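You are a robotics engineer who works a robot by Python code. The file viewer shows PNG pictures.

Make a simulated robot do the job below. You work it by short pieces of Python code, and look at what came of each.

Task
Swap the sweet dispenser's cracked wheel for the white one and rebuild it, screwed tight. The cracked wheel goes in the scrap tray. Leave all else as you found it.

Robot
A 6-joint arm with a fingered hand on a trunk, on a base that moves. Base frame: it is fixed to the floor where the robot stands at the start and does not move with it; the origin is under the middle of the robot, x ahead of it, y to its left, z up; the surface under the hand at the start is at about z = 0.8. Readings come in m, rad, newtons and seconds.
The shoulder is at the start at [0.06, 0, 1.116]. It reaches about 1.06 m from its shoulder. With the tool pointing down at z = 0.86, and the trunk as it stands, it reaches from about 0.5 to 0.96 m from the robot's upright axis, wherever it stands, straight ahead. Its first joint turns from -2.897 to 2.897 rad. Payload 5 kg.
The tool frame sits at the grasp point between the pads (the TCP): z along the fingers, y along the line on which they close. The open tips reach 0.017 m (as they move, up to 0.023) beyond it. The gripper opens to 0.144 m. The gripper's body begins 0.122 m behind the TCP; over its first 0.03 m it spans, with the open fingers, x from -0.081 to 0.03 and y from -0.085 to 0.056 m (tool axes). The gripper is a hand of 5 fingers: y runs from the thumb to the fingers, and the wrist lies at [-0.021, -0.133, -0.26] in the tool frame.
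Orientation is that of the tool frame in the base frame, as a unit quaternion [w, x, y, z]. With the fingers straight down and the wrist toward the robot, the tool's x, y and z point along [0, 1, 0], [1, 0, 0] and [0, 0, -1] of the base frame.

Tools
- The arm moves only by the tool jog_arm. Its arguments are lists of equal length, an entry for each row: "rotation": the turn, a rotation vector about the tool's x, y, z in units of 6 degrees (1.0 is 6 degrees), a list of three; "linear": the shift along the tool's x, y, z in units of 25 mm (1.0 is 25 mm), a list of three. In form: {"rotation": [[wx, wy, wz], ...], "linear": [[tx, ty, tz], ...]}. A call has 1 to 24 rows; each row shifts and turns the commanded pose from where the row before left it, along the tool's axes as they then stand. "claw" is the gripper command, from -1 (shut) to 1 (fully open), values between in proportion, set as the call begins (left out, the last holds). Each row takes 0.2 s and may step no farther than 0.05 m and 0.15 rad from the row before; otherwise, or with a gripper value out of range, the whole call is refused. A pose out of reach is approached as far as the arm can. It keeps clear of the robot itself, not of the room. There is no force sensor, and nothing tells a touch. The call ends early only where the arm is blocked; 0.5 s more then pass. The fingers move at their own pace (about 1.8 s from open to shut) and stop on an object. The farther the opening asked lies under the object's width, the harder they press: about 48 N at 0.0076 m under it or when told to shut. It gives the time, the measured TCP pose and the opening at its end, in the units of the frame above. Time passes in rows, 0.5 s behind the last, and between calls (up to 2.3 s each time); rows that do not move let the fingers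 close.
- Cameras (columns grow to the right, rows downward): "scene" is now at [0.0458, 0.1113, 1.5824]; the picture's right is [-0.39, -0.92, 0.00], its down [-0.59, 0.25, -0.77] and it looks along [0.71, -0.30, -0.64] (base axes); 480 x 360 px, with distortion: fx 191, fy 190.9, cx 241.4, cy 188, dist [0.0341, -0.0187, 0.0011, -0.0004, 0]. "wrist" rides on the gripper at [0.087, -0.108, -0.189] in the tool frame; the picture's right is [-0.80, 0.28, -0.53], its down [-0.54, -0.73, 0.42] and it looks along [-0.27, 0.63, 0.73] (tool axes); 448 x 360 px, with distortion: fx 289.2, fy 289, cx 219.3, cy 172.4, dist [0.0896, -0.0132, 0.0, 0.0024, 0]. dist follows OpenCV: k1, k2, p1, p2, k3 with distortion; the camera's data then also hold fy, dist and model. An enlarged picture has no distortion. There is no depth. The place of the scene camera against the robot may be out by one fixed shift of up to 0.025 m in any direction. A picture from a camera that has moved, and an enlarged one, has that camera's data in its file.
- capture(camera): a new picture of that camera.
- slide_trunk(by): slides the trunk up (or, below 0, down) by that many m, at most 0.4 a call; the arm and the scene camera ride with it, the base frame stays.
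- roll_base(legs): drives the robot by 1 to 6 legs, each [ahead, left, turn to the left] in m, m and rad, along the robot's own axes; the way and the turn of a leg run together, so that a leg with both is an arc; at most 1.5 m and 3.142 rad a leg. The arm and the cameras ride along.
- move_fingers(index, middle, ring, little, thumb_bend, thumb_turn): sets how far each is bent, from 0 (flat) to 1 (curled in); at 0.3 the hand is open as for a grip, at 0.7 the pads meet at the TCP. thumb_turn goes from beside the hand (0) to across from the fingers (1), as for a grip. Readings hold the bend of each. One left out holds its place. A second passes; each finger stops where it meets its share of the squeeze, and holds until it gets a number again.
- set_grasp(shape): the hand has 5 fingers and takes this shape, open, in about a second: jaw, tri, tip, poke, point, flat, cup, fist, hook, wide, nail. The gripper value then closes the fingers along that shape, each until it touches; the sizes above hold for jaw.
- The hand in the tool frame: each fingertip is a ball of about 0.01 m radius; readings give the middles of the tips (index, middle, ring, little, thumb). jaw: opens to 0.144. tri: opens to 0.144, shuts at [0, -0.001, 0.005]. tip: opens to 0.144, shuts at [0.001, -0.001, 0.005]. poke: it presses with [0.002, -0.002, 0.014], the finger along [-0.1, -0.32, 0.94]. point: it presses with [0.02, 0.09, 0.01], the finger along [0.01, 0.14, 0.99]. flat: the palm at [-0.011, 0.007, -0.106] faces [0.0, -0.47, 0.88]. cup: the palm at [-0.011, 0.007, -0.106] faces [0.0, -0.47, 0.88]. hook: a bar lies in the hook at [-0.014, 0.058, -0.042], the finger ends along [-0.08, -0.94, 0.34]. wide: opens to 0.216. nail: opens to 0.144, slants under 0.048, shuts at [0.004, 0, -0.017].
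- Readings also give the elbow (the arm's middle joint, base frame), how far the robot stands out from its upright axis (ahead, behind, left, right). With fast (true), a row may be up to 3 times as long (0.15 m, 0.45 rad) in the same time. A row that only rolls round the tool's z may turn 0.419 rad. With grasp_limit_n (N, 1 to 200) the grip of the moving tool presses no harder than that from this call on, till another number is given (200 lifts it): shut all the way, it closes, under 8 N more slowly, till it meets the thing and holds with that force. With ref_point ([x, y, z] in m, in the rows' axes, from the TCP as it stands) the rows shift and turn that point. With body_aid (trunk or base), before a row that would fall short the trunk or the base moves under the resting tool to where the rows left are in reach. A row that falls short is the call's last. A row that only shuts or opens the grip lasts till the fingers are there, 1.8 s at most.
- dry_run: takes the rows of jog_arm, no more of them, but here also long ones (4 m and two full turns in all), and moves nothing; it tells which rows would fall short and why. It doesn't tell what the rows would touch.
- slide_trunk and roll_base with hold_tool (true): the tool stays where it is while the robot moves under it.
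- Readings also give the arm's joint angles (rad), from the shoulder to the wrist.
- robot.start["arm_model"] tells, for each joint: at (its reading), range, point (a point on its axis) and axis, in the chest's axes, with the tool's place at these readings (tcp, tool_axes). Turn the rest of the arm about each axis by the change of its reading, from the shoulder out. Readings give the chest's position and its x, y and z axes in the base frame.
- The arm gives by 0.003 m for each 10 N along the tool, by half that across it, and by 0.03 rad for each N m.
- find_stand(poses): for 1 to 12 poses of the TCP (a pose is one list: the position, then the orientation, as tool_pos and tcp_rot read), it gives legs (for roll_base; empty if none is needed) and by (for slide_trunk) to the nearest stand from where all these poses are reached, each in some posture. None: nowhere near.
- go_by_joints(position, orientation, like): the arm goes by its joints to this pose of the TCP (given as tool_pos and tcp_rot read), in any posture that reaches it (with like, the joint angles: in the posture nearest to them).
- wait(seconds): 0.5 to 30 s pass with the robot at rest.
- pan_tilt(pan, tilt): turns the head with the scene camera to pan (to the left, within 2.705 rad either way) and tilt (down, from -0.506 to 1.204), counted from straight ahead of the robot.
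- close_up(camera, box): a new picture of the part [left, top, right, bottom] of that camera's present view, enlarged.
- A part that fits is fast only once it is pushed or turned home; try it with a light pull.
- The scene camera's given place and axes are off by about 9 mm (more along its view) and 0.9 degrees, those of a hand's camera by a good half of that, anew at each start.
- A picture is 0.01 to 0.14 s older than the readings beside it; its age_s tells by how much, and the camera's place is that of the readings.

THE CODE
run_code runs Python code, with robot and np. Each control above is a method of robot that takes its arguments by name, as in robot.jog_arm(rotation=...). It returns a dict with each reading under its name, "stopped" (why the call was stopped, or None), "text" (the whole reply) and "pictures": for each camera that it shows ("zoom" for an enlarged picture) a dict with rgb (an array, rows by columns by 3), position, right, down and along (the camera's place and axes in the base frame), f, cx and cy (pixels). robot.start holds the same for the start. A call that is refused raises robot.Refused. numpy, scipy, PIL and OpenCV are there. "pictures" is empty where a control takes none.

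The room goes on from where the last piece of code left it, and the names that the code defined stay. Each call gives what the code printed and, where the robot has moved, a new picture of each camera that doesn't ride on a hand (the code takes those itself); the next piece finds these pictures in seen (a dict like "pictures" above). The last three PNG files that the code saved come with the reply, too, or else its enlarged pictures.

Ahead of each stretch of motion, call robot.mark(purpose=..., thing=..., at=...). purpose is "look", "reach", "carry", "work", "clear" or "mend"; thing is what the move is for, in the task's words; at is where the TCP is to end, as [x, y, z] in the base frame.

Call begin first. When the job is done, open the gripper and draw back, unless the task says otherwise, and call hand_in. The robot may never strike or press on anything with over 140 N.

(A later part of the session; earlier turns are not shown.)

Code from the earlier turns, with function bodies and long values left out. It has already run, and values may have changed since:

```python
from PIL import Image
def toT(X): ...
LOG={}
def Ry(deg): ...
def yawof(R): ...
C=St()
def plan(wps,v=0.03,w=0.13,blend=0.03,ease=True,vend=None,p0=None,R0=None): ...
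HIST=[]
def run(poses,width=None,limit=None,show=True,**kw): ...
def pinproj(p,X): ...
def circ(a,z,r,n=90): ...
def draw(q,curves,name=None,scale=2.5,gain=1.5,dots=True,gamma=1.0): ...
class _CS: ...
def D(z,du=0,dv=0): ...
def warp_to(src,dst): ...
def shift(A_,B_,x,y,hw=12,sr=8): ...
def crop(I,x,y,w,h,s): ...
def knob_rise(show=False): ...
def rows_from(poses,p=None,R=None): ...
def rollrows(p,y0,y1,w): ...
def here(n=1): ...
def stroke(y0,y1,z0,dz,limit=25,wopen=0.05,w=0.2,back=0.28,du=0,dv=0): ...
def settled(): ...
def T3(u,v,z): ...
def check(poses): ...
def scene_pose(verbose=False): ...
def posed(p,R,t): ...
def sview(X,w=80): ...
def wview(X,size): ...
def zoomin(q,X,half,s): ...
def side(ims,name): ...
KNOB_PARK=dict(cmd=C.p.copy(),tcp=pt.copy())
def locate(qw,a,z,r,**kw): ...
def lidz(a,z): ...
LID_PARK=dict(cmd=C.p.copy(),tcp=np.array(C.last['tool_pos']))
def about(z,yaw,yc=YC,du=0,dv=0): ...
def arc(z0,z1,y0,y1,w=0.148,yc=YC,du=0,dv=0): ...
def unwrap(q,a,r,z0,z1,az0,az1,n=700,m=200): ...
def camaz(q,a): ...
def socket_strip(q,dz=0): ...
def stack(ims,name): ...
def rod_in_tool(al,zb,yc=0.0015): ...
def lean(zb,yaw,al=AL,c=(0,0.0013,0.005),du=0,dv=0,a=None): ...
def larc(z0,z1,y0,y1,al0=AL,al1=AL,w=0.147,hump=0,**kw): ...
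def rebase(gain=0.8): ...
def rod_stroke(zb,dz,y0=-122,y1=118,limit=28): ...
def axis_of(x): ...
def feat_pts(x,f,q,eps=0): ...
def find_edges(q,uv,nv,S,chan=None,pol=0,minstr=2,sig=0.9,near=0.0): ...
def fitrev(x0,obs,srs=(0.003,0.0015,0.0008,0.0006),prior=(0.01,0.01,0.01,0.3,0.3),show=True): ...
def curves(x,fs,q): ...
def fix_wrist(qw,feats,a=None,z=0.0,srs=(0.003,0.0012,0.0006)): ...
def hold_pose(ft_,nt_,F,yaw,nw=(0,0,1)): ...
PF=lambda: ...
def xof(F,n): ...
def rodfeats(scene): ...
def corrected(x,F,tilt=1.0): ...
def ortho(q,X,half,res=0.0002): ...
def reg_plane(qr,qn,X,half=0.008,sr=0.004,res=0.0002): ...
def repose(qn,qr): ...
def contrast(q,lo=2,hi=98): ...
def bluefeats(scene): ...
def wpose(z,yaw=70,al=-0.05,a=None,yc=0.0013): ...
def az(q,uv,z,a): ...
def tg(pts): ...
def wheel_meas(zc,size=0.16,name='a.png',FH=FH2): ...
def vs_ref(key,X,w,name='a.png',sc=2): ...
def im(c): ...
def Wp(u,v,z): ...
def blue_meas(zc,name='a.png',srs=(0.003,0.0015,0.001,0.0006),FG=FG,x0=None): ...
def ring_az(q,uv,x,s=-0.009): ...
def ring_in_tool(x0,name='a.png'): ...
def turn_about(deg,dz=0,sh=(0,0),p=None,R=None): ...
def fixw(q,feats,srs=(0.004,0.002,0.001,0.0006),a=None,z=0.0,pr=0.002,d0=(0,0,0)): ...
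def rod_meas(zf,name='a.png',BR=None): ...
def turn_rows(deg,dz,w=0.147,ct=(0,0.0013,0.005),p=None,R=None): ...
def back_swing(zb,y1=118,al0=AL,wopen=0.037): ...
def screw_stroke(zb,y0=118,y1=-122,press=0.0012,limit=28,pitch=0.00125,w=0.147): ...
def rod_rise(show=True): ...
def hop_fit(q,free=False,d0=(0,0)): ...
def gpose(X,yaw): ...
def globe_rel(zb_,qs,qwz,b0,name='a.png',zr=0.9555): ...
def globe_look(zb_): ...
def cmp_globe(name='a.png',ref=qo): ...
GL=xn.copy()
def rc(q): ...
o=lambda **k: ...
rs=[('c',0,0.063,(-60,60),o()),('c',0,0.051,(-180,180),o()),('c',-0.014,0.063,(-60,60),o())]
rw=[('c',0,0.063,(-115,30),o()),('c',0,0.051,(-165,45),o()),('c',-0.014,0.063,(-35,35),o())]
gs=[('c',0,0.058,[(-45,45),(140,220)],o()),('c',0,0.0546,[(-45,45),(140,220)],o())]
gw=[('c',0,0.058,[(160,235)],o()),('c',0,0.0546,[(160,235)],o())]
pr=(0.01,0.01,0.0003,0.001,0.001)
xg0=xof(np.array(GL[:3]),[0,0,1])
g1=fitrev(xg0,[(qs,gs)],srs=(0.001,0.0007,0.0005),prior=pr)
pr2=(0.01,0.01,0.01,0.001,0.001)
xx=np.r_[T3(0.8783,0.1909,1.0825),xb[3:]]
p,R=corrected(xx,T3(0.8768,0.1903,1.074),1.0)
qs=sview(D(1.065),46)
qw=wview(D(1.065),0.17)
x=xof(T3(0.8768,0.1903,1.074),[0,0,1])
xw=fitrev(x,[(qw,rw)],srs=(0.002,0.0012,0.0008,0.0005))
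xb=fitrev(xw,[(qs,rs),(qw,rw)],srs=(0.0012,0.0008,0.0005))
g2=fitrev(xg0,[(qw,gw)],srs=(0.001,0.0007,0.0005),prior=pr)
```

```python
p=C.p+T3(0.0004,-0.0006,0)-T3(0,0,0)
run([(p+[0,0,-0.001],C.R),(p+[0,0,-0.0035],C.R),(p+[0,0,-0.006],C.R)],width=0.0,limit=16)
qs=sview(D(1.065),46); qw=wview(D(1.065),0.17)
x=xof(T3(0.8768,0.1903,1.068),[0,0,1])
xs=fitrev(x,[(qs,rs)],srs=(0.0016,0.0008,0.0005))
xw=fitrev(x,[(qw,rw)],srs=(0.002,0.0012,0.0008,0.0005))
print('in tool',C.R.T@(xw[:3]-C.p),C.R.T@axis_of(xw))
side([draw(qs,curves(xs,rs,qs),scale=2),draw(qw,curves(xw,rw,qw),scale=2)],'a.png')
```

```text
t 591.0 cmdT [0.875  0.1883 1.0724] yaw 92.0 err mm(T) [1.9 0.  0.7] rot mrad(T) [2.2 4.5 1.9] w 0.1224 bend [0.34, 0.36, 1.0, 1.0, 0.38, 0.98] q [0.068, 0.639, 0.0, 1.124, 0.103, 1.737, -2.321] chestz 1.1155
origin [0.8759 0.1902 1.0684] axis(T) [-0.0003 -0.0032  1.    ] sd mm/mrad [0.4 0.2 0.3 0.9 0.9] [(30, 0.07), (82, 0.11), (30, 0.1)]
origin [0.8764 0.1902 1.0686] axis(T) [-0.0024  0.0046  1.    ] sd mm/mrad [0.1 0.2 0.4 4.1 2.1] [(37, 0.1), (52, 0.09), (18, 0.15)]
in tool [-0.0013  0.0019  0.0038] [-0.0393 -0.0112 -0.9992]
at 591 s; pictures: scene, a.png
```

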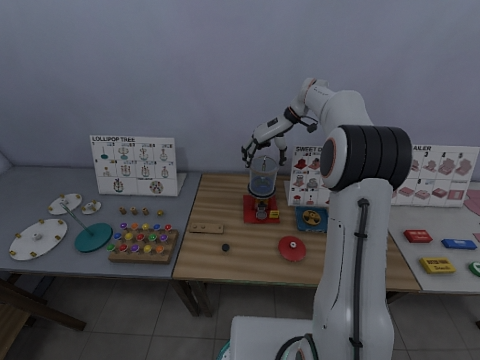

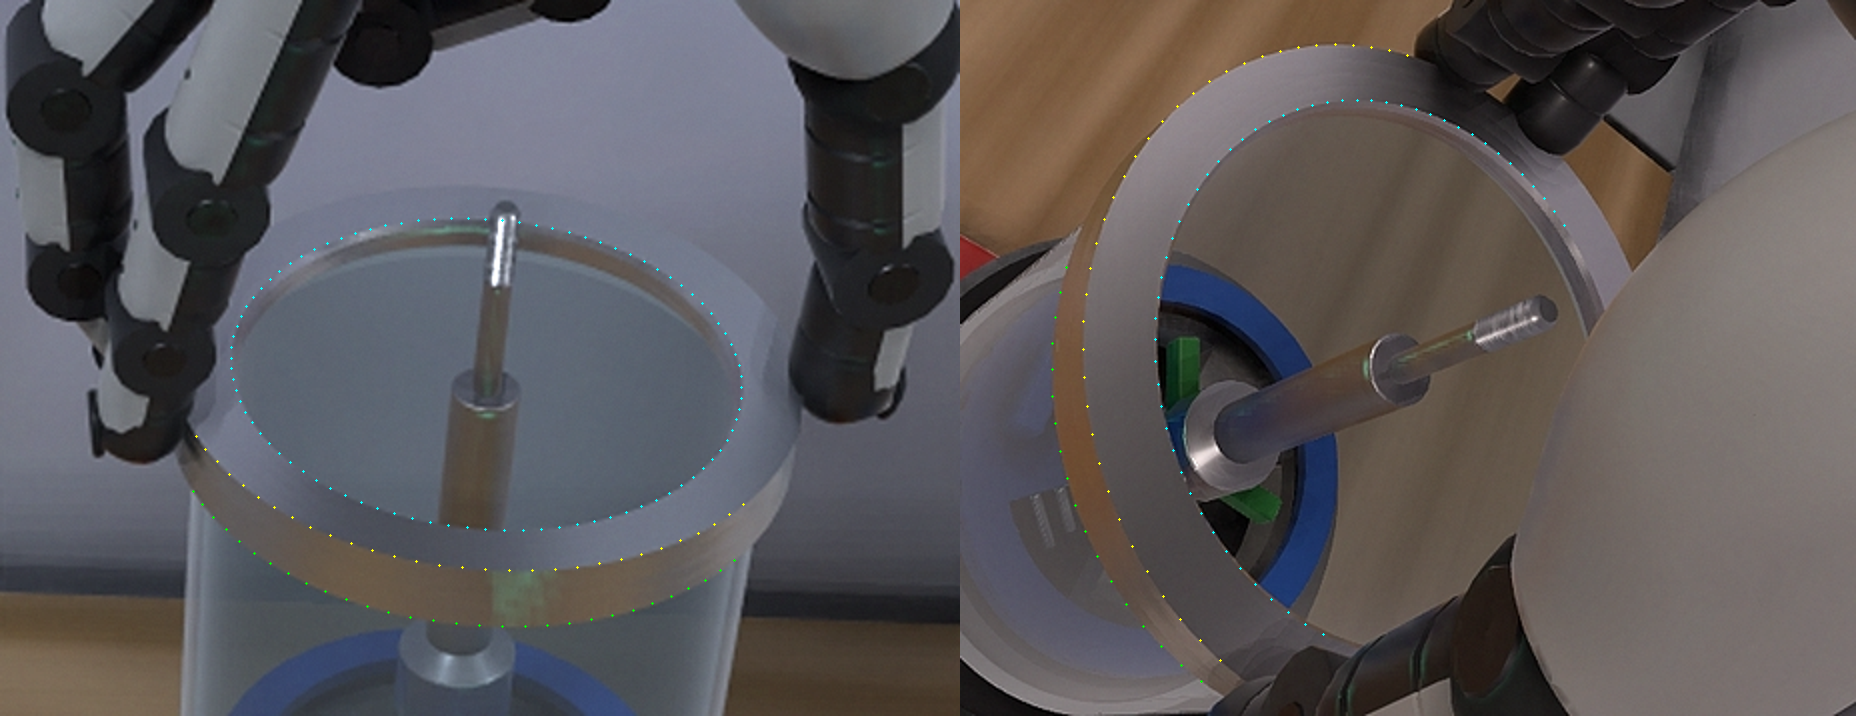

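```python
p=C.p+T3(0.0006,0,0)-T3(0,0,0)
run([(p+[0,0,-0.002],C.R),(p+[0,0,-0.0045],C.R),(p+[0,0,-0.006],C.R)],width=0.0,limit=16)
qs=sview(D(1.065),46); qw=wview(D(1.065),0.17)
x=xof(T3(0.877,0.1903,1.0634),[0,0,1])
xs=fitrev(x,[(qs,rs)],srs=(0.0016,0.0008,0.0005))
xw=fitrev(x,[(qw,rw)],srs=(0.002,0.0012,0.0008,0.0005))
print('in tool',C.R.T@(xw[:3]-C.p),C.R.T@axis_of(xw))
qo_=LOG['a_open']['qs']
xo=fitrev(xof(D(1.0634),[0,0,1]),[(qo_,rs)],srs=(0.0016,0.0008,0.0005))
side([draw(qs,curves(xs,rs,qs),scale=2),draw(qo_,curves(xo,rs,qo_),scale=2)],'a.png')
```

```text
t 591.9 cmdT [0.8756 0.1883 1.0664] yaw 92.0 err mm(T) [ 2.5 -0.5  1.5] rot mrad(T) [-1.7  3.7 -0.1] w 0.1218 bend [0.35, 0.36, 1.0, 1.0, 0.38, 0.98] q [0.066, 0.642, 0.0, 1.129, 0.108, 1.723, -2.321] chestz 1.1156
origin [0.8769 0.19   1.064 ] axis(T) [ 0.0011 -0.0002  1.    ] sd mm/mrad [0.4 0.2 0.3 0.9 0.9] [(30, 0.06), (85, 0.1), (30, 0.08)]
origin [0.877  0.1891 1.0653] axis(T) [-0.0017  0.0102  0.9999] sd mm/mrad [0.1 0.1 0.4 3.9 2.2] [(37, 0.14), (50, 0.13), (18, 0.13)]
in tool [-0.0014  0.0007  0.0011] [-0.0401 -0.0056 -0.9992]
origin [0.8807 0.1891 1.0607] axis(T) [0.0206 0.0021 0.9998] sd mm/mrad [1.2 0.6 1.  2.6 2.2] [(23, 0.16), (64, 0.22), (26, 0.09)]
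at 592 s; pictures: scene, a.png
```

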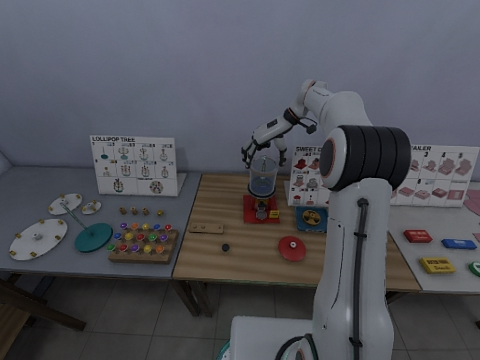

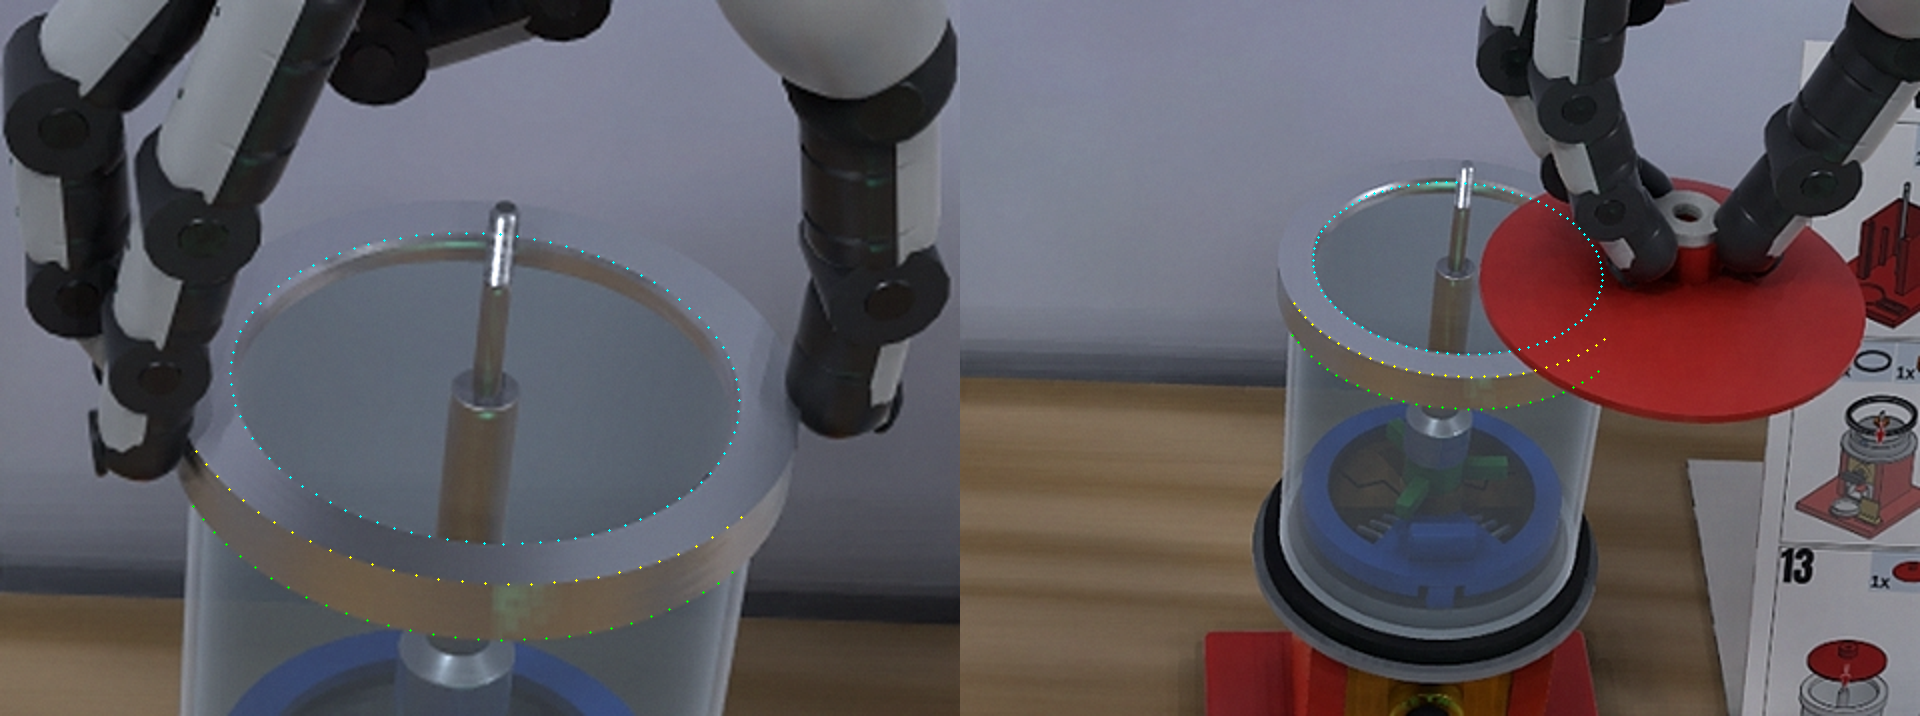

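```python
qs=sview(D(1.0),80);B_=warp_to(qs,qo_)
uv=pinproj(qo_,D(1.058)[None])[0];print(uv)
x0,y0=int(uv[0]-100),int(uv[1]-65)
Image.fromarray(np.clip(np.hstack([crop(qo_['rgb'],x0,y0,190,130,5),crop(B_,x0,y0,190,130,5)])*1.3,0,255).astype(np.uint8)).save('a.png')
for X in (T3(0.8779-0.06,0.1903+0.02,1.057),T3(0.8779-0.047,0.1903+0.042,1.057),D(1.10),D(1.061)):
    uv=pinproj(qo_,X[None])[0];print(np.round(uv),shift(qo_['rgb'],B_,int(uv[0]),int(uv[1]),hw=12))
```

```text
[246.5124 137.5104]
[220. 193.] (-0.27, 2.34, 0.42)
[187. 179.] (-4.61, -2.18, 0.821)
[252.  89.] (0.09, 0.45, 0.932)
[247. 134.] (0.04, 0.42, 0.939)
at 592 s; pictures: a.png
```

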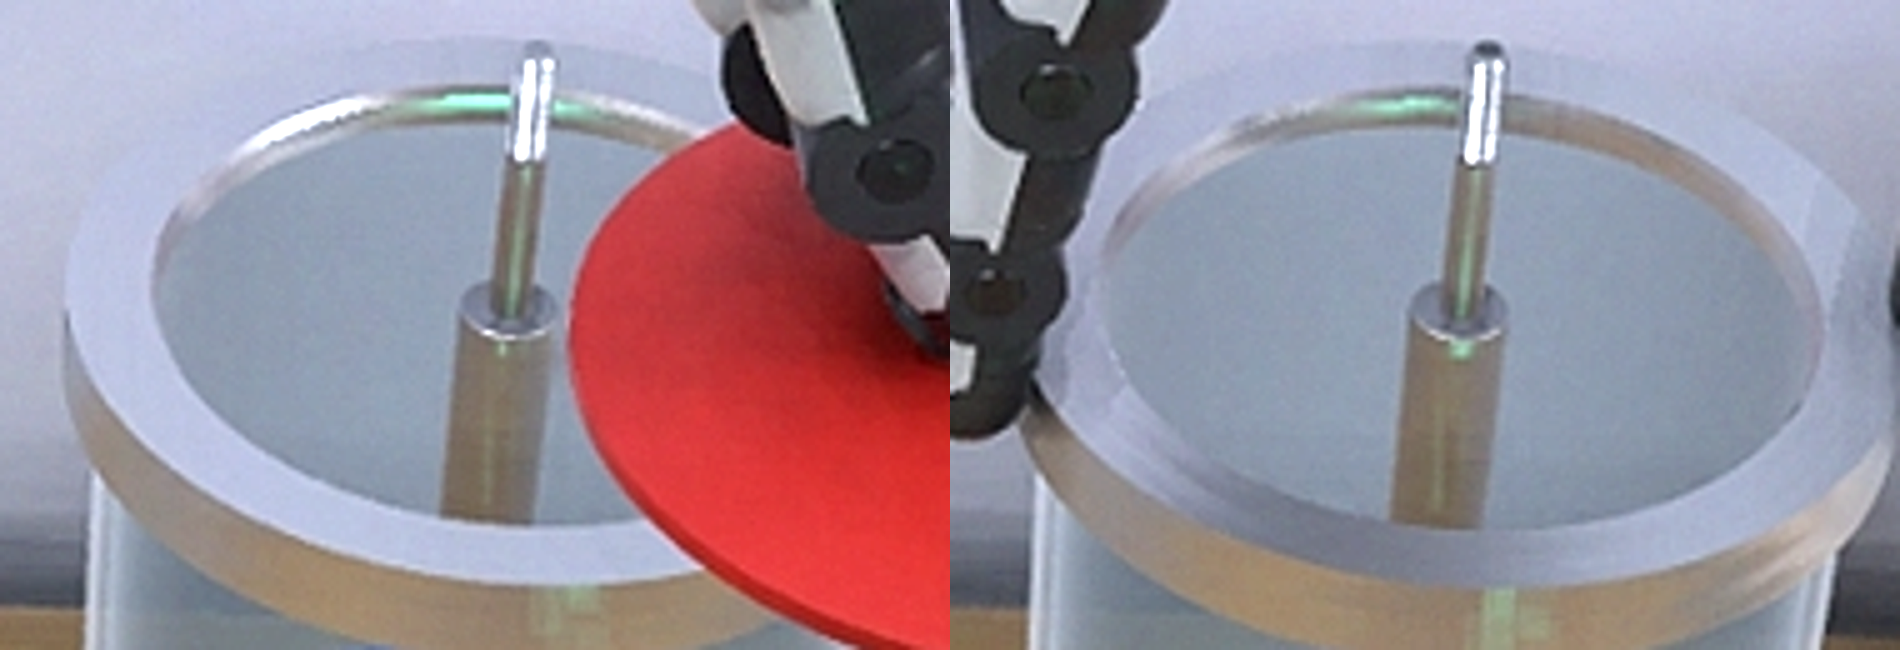

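```python
print(LID_PARK,KNOB_PARK)
ql=sview(T3(0.639,0.061,0.815),44)
qk=sview(T3(0.62,0.335,0.815),24)
for i,(p,R,r) in enumerate(HIST[:40]):
    print(i,r['t'],np.round(toT(p),4),round(yawof(R),1),r['width'],np.round(toT(np.array(r['tool_pos'])-p)*1e3,1))
side([draw(ql,[circ(T3(0.639,0.061,0.811),0.057),circ(T3(0.639,0.061,0.835),0.013),circ(T3(0.639,0.061,0.839),0.011)],scale=2),draw(qk,[circ(T3(0.62,0.335,0.825),0.016)],scale=2)],'a.png')
```

```text
{'cmd': array([ 0.6126, -0.1946,  0.8358]), 'tcp': array([ 0.6129, -0.1932,  0.8372])} {'cmd': array([0.7016, 0.0664, 0.8218]), 'tcp': array([0.7016, 0.0678, 0.8236])}
0 6.6 [0.8088 0.0974 1.2101] -25.0 0.0998 [-0.2 -0.4 -1.1]
1 8.3 [0.8648 0.1794 1.1781] -58.0 0.0733 [0.6 0.  0.4]
2 10.3 [0.8744 0.1939 1.1521] -85.0 0.0736 [-0.5  0.3  0.6]
3 11.8 [0.8776 0.1909 1.118 ] -88.0 0.055 [ 0.4 -0.2  0.1]
4 13.5 [0.8776 0.1909 1.118 ] -88.0 0.0249 [ 0.3 -0.7  0.1]
5 16.0 [0.8776 0.1909 1.1182] -38.0 0.021 [-1.3 -0.2 -0.8]
6 18.4 [0.8776 0.1909 1.1185] 30.0 0.0203 [-0.2 -1.3  0.4]
7 20.9 [0.8776 0.1909 1.1188] 100.0 0.0202 [ 2.  -2.6 -0.6]
8 25.9 [0.8779 0.1903 1.1182] -90.0 0.0504 [ 0.7 -0.2 -0.3]
9 31.6 [0.8779 0.1903 1.1197] 98.0 0.0208 [ 1.4 -0.1 -0.8]
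10 36.4 [0.8779 0.1903 1.1188] -90.0 0.0489 [ 0.5  1.1 -0.5]
11 41.7 [0.8779 0.1903 1.1208] 98.0 0.019 [ 0.2 -0.7 -1. ]
12 46.6 [0.8779 0.1903 1.1191] -90.0 0.0493 [1.2 0.6 0.1]
13 52.3 [0.8779 0.1903 1.1211] 98.0 0.0203 [ 0.4 -1.1 -1. ]
14 57.2 [0.8779 0.1903 1.1198] -90.0 0.0503 [1.3 1.1 0.6]
15 62.7 [0.8779 0.1903 1.1218] 98.0 0.0201 [ 1.4 -1.  -2.2]
16 63.3 [0.8779 0.191  1.1238] 98.0 0.0201 [ 1.3 -1.6 -4. ]
17 67.3 [0.8779 0.1903 1.1204] -90.0 0.0481 [ 1.4 -0.4 -0.4]
18 72.7 [0.8779 0.1903 1.1224] 98.0 0.0196 [ 0.7 -0.3 -0.4]
19 77.6 [0.8779 0.1903 1.121 ] -90.0 0.0487 [ 0.9  1.4 -0.6]
20 83.0 [0.8779 0.1903 1.1232] 98.0 0.0198 [ 0.4 -0.  -2.5]
21 87.8 [0.8779 0.1903 1.1217] -90.0 0.049 [ 0.3  0.1 -0.7]
22 93.6 [0.8779 0.1903 1.1239] 98.0 0.0223 [ 1.3 -1.6  0.1]
23 95.9 [0.8   0.245 1.155] 88.0 0.0223 [1.1 0.8 0.6]
24 99.2 [0.62   0.335  0.8362] 70.0 0.022 [0.8 2.9 0.8]
25 100.5 [0.62   0.335  0.8218] 70.0 0.0221 [1.4 2.7 1.9]
26 102.2 [0.62   0.335  0.8218] 70.0 0.0481 [0.7 2.1 0.1]
27 106.4 [0.8779 0.1903 1.112 ] 90.0 0.048 [ 0.3  1.6 -2. ]
28 107.5 [0.8779 0.189  1.092 ] 90.0 0.0436 [ 0.3  1.  -0.5]
29 109.4 [0.8779 0.189  1.092 ] 90.0 0.0144 [0.9 1.2 0.3]
30 111.2 [0.8779 0.189  1.097 ] 90.0 0.0117 [ 1.   0.1 -0.6]
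31 114.4 [0.775 0.135 1.16 ] 82.0 0.0107 [0.1 2.  0.6]
32 118.1 [0.64  0.06  0.843] 66.0 0.0102 [0.7 1.6 1.1]
33 119.3 [0.64   0.06   0.8325] 66.0 0.0092 [-0.2  1.6  4.5]
34 120.1 [0.64  0.06  0.828] 66.0 0.0091 [-0.1  1.8  8.7]
35 120.9 [0.64   0.06   0.8358] 66.0 0.0092 [-0.3  1.4  1.4]
36 122.5 [0.64   0.06   0.8358] 66.0 0.0425 [-0.4  1.3  1.6]
37 123.7 [0.6466 0.0639 0.9292] 67.3 0.0424 [1.5 0.7 2.8]
38 126.8 [0.8779 0.1903 1.095 ] 90.0 0.1374 [0.8 0.9 0.1]
39 135.6 [0.8774 0.1883 1.064 ] 90.0 0.1374 [-0.1  0.2  1.3]
Traceback (most recent call last):
  File "code207", line 6, in <module>
    side([draw(ql,[circ(T3(0.639,0.061,0.811),0.057),circ(T3(0.639,0.061,0.835),0.013),circ(T3(0.639,0.061,0.839),0.011)],scale=2),draw(qk,[circ(T3(0.62,0.335,0.825),0.016)],scale=2)],'a.png')
                   ~~~~^^^^^^^^^^^^^^^^^^^^^^^^^^^^^
TypeError: circ() missing 1 required positional argument: 'r'
at 592 s; pictures: 1168_zoom.png, 1169_zoom.png
```

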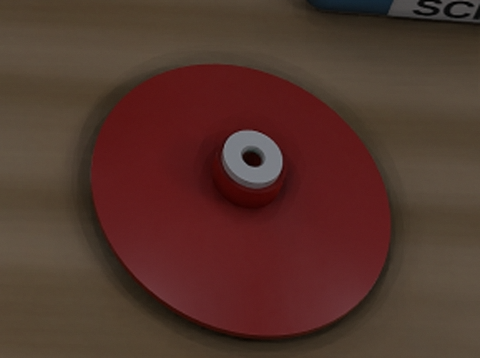

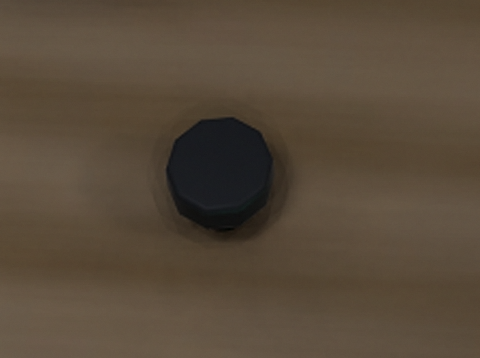

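```python
lf=[('c',-0.028,0.057,(-180,180),dict(minstr=1.2,step=5)),('c',0,0.011,(-180,180),dict(minstr=1.5,step=10)),('c',0,0.0044,(-180,180),dict(minstr=1.5,step=20))]
xl=fitrev(xof(T3(0.639,0.061,0.840),[0,0,1]),[(ql,[('c',-0.028,0.057,(100,260),dict(minstr=1.2,step=5))])],srs=(0.003,0.0015,0.0008),prior=(0.01,0.01,0.00003,0.0003,0.0003))
xl2=fitrev(xl,[(ql,[('c',0,0.011,(90,270),dict(minstr=1.5,step=10)),lf[2]])],srs=(0.0015,0.0008,0.0005),prior=(0.01,0.01,0.00003,0.0003,0.0003))
kf=[('c',0,0.0156,(100,260),dict(minstr=1.2,step=8))]
xk=fitrev(xof(T3(0.62,0.337,0.825),[0,0,1]),[(qk,kf)],srs=(0.003,0.0015,0.0008),prior=(0.01,0.01,0.00003,0.0003,0.0003))
side([draw(ql,curves(xl,lf+[('c',-0.004,0.013,(-180,180),dict(step=10)),('c',-0.031,0.057,(-90,90),dict(step=5))],ql),scale=2),draw(qk,curves(xk,[('c',0,0.016,(-180,180),dict(step=10)),('c',-0.024,0.009,(-90,90),dict(step=10))],qk),scale=2)],'a.png')
```

```text
origin [0.637  0.0611 0.84  ] axis(T) [0. 0. 1.] sd mm/mrad [0.1 0.  0.  0.2 0.2] [(32, 0.07)]
origin [0.6371 0.0613 0.84  ] axis(T) [0. 0. 1.] sd mm/mrad [0.  0.  0.  0.2 0.2] [(18, 0.04), (17, 0.16)]
origin [0.6197 0.339  0.825 ] axis(T) [-0.  0.  1.] sd mm/mrad [0.1 0.1 0.  0.2 0.2] [(20, 0.73)]
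at 592 s; pictures: a.png
```

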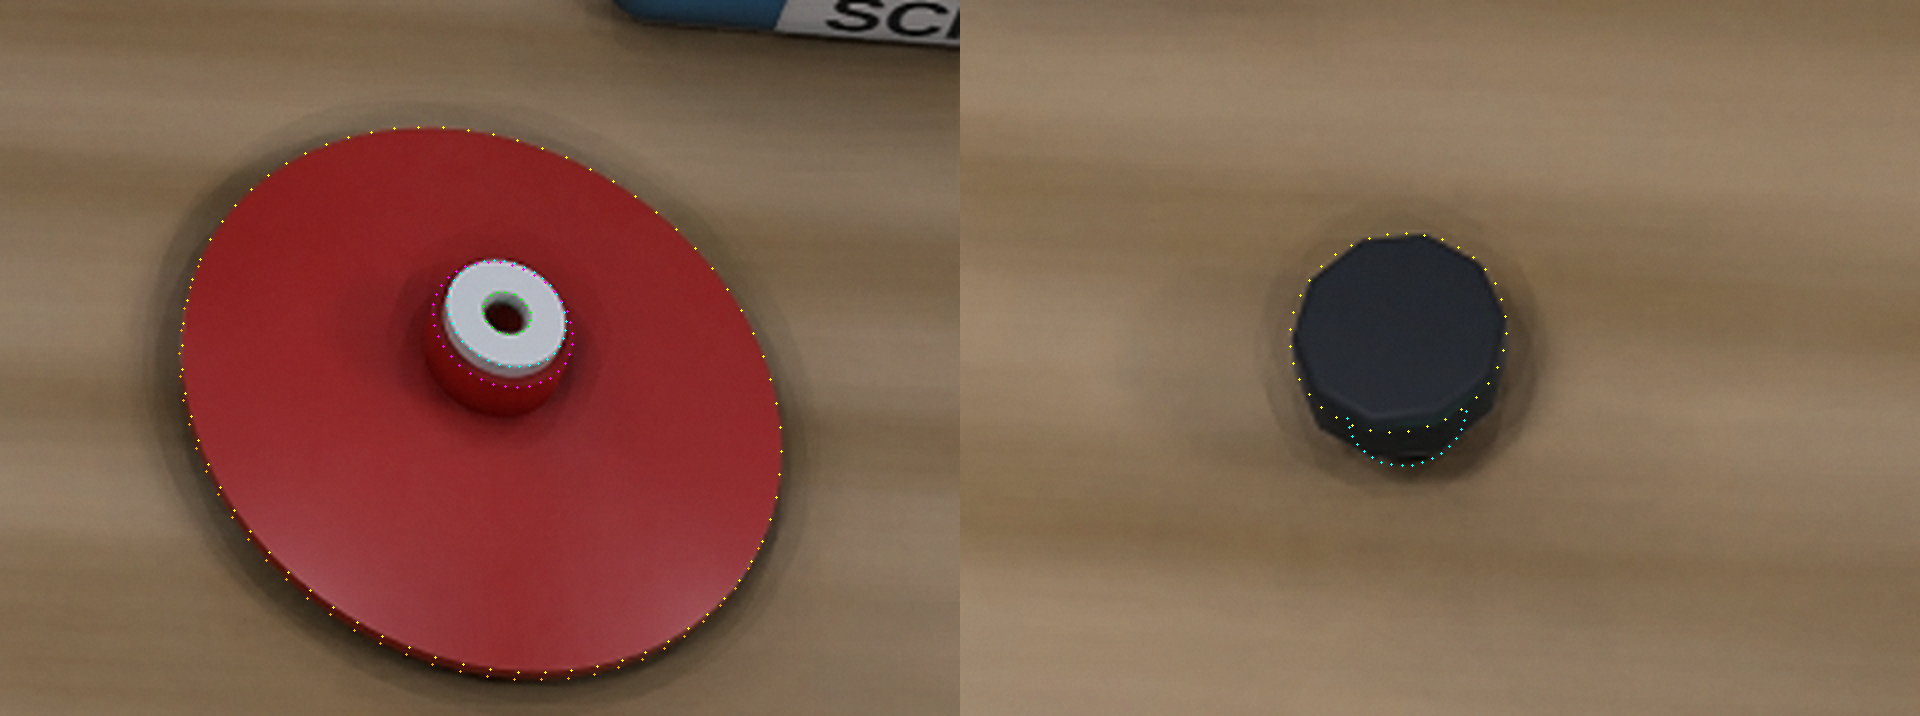

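```python
robot.mark(purpose='clear',thing="dispenser's top ring",at=[float(a) for a in D(1.135)])
run(here()+plan([(D(1.135,-0.004,-0.002),Ry(91))],v=0.022),width=0.142)
LID0=T3(0.637,0.0612,0.840)
Rl=Ry(66); pl=np.r_[LID0[:2],0.8372]-Rl@np.array([0,0.0013,0])
robot.mark(purpose='reach',thing="dispenser's lid with its washer",at=[float(a) for a in pl])
P=plan([(T3(0.76,0.125,1.135),Ry(82)),(np.r_[pl[:2],0.95],Ry(68)),(np.r_[pl[:2],0.864],Rl)],v=0.035,blend=0.06)
check(P)
run(P,width=0.044)
scene_pose()
qw=wview(LID0,0.15); qs=sview(LID0,60)
xw=fitrev(xof(LID0,[0,0,1]),[(qw,[('c',-0.028,0.057,(-180,180),dict(minstr=1.2,step=5)),lf[1],lf[2]])],srs=(0.003,0.0015,0.0008),prior=(0.01,0.01,0.0003,0.0003,0.0003))
pt,Rr=settled()
print('lid in tool (wrist)',Rr.T@(xw[:3]-pt))
side([draw(qs,curves(xl,lf,qs),scale=2),draw(qw,curves(xw,lf,qw),scale=2)],'a.png')
```

```text
t 594.9 cmdT [0.8739 0.1883 1.135 ] yaw 91.0 err mm(T) [ 0.7 -1.2  1. ] rot mrad(T) [-0.  -0.  -0.7] w 0.1408 bend [0.31, 0.31, 0.95, 0.96, 0.31, 0.97] q [0.072, 0.66, 0.0, 0.942, 0.009, 1.948, -2.295] chestz 1.1156
rows 15 ik err 0.0000 lo [ 0.09  0.11  0.    1.06  0.04  1.   -2.58] hi [ 0.45  0.59  0.    2.26  0.66  1.89 -2.28]
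t 598.4 cmdT [0.6365 0.06   0.864 ] yaw 66.0 err mm(T) [-0.4 -2.4  2.9] rot mrad(T) [-2.   0.   5.4] w 0.0445 bend [0.58, 0.58, 0.95, 0.96, 0.57, 1.0] q [0.447, 0.286, 0.0, 2.253, 0.639, 1.011, -2.571] chestz 1.1168
origin [0.6389 0.0598 0.8387] axis(T) [0.0017 0.0088 1.    ] sd mm/mrad [0.1 0.  0.1 1.3 1. ] [(47, 0.11), (33, 0.06), (17, 0.07)]
settled err mm [-0.6 -3.3  3.9] mrad [-4.   2.3  6.2]
lid in tool (wrist) [-0.0016  0.0041  0.0292]
at 598 s; pictures: scene, a.png
```

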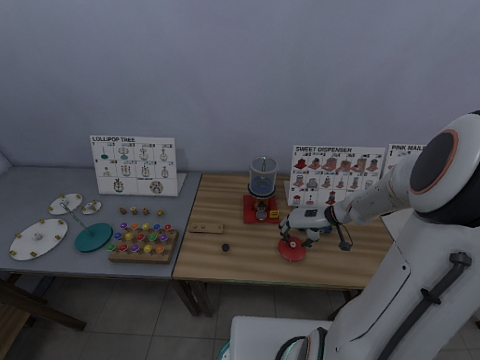

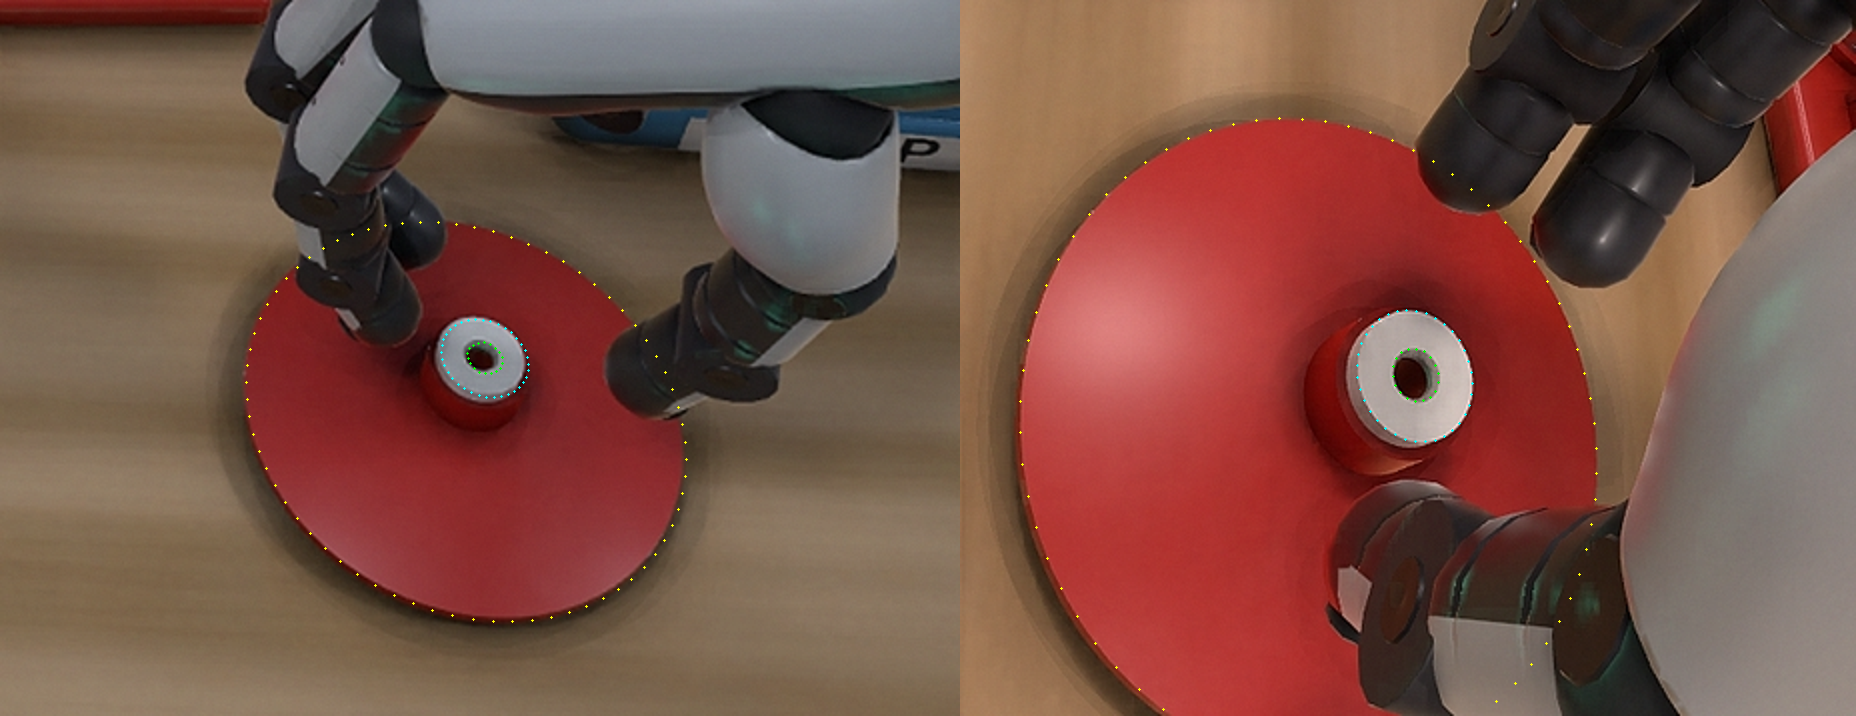

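```python
print(C.last['fingertips'])
tg=C.p+C.R@np.array([-0.0003,0.0024,0.0]); tg[2]=0.8352
run(plan([(np.r_[tg[:2],0.852],C.R),(tg,C.R)],v=0.01,blend=0.005),width=0.044)
qw=wview(LID0,0.15); qs=sview(LID0,50)
lw=[('c',-0.028,0.057,(-100,20),dict(minstr=1.2,step=5)),lf[1],lf[2]]
xw=fitrev(xof(LID0,[0,0,1]),[(qw,lw)],srs=(0.003,0.0015,0.0008),prior=(0.01,0.01,0.01,0.0003,0.0003))
pt,Rr=settled()
print('lid in tool (wrist)',Rr.T@(xw[:3]-pt))
side([draw(qs,curves(xl,lf,qs),scale=2),draw(qw,curves(xw,lf,qw),scale=2)],'a.png')
```

```text
[[0.0115, 0.0314, 0.006], [-0.0117, 0.0318, 0.0072], [-0.0362, -0.0101, -0.0785], [-0.0507, -0.0109, -0.0882], [-0.0001, -0.0331, 0.004]]
t 599.8 cmdT [0.6377 0.0621 0.8352] yaw 66.0 err mm(T) [ 0.3 -2.   2.7] rot mrad(T) [0.1 6.  3.5] w 0.0445 bend [0.58, 0.58, 0.95, 0.96, 0.57, 1.0] q [0.44, 0.361, 0.0, 2.25, 0.709, 0.956, -2.628] chestz 1.1168
origin [0.6392 0.0611 0.8379] axis(T) [-0.      0.0001  1.    ] sd mm/mrad [0.1 0.  0.1 0.3 0.2] [(24, 0.18), (35, 0.07), (17, 0.07)]
settled err mm [-0.1 -1.4  2.2] mrad [-0.6  4.9  5.2]
lid in tool (wrist) [-0.0013  0.001  -0.0005]
at 600 s; pictures: scene, a.png
```

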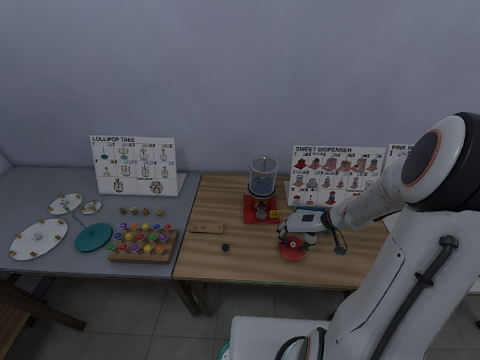

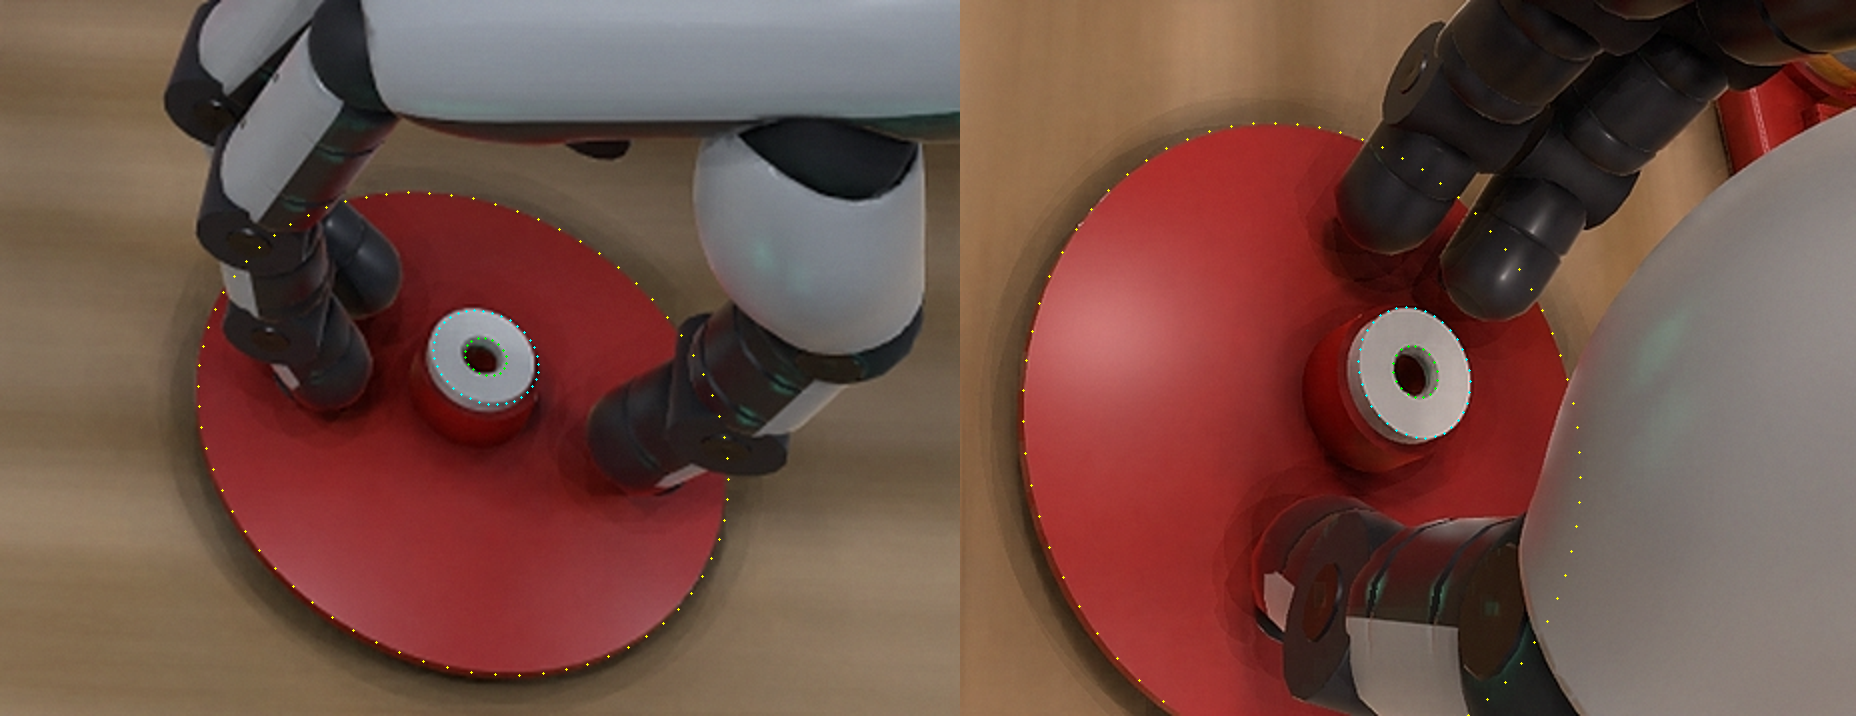

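```python
tg=C.p+C.R@np.array([-0.0008,0,0.0018])
run([(tg,C.R)]+[(tg,C.R)],width=0.0,limit=8)
qw=wview(LID0,0.15); qs=sview(LID0,50)
xw=fitrev(xw,[(qw,lw)],srs=(0.003,0.0015,0.0008),prior=(0.01,0.01,0.01,0.3,0.3))
pt,Rr=settled()
print('lid in tool (wrist)',Rr.T@(xw[:3]-pt),Rr.T@axis_of(xw), C.last['fingertips'])
side([draw(qs,curves(xl,lf,qs),scale=2),draw(qw,curves(xw,lf,qw),scale=2)],'a.png')
```

```text
t 600.8 cmdT [0.6385 0.0618 0.8334] yaw 66.0 err mm(T) [ 0.5 -0.7  2.2] rot mrad(T) [0.  4.  3.5] w 0.0233 bend [0.64, 0.65, 0.95, 0.96, 0.62, 1.0] q [0.44, 0.367, 0.0, 2.248, 0.714, 0.955, -2.632] chestz 1.1168
origin [0.639  0.0584 0.839 ] axis(T) [0.0004 0.0114 0.9999] sd mm/mrad [0.1 0.  0.1 1.9 3.9] [(24, 0.11), (35, 0.07), (17, 0.06)]
settled err mm [ 0.5 -2.6  3.8] mrad [-1.9  3.3  4.3]
lid in tool (wrist) [-0.0004 -0.0007 -0.0019] [ 0.0065  0.0075 -1.    ] [[0.0125, 0.0209, 0.0054], [-0.0122, 0.019, 0.0053], [-0.0362, -0.0101, -0.0785], [-0.0507, -0.0109, -0.0882], [-0.0002, -0.0235, 0.0042]]
at 601 s; pictures: scene, a.png
```

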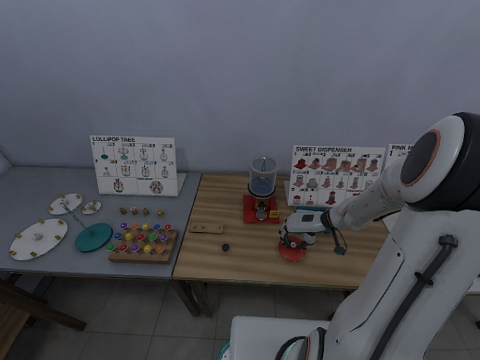

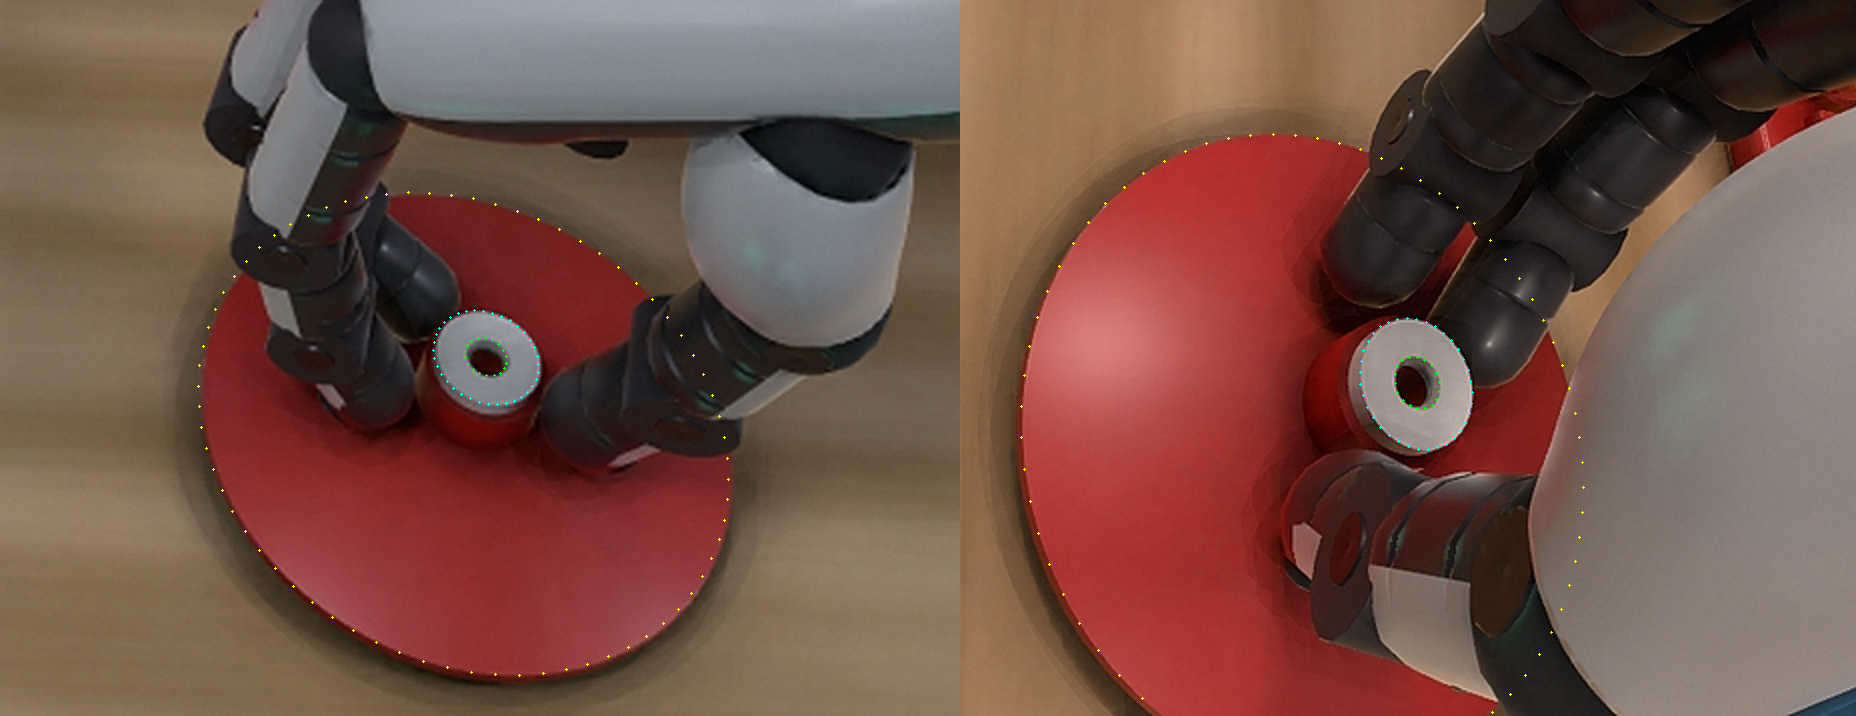

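```python
robot.mark(purpose='carry',thing="dispenser's lid with its washer",at=[float(a) for a in D(1.092)])
p=C.p.copy()
run(here(3)+[(p+[0,0,dz],C.R) for dz in (0.003,0.008,0.014,0.018)],width=0.0,limit=8)
X=LID0+[0,0,0.018]
qw=wview(X,0.15); qs=sview(X,50)
xw=fitrev(xof(X,[0,0,1]),[(qw,lw)],srs=(0.004,0.002,0.0015,0.0008),prior=(0.01,0.01,0.01,0.3,0.3))
pt,Rr=settled()
print('lid in tool (wrist)',Rr.T@(xw[:3]-pt),Rr.T@axis_of(xw), C.last['fingertips'])
side([draw(qs,curves(xw,lf,qs),scale=2),draw(qw,curves(xw,lf,qw),scale=2)],'a.png')
```

```text
t 602.7 cmdT [0.6385 0.0618 0.8514] yaw 66.0 err mm(T) [ 0.8 -2.1  2.5] rot mrad(T) [0.  4.  3.5] w 0.0189 bend [0.68, 0.66, 1.0, 1.0, 0.64, 1.0] q [0.44, 0.323, 0.0, 2.25, 0.672, 0.983, -2.594] chestz 1.1167
origin [0.6399 0.0592 0.8557] axis(T) [0.012  0.005  0.9999] sd mm/mrad [0.1 0.  0.1 2.  4. ] [(24, 0.1), (36, 0.06), (16, 0.06)]
settled err mm [ 0.9 -1.9  2.4] mrad [-3.   3.5  4.7]
lid in tool (wrist) [-0.0007 -0.0004 -0.0019] [-0.007   0.0053 -1.    ] [[0.0114, 0.0143, 0.0049], [-0.0117, 0.0174, 0.0048], [-0.0356, -0.0085, -0.0922], [-0.0515, -0.0076, -0.1003], [0.0002, -0.0212, 0.0039]]
at 603 s; pictures: scene, a.png
```

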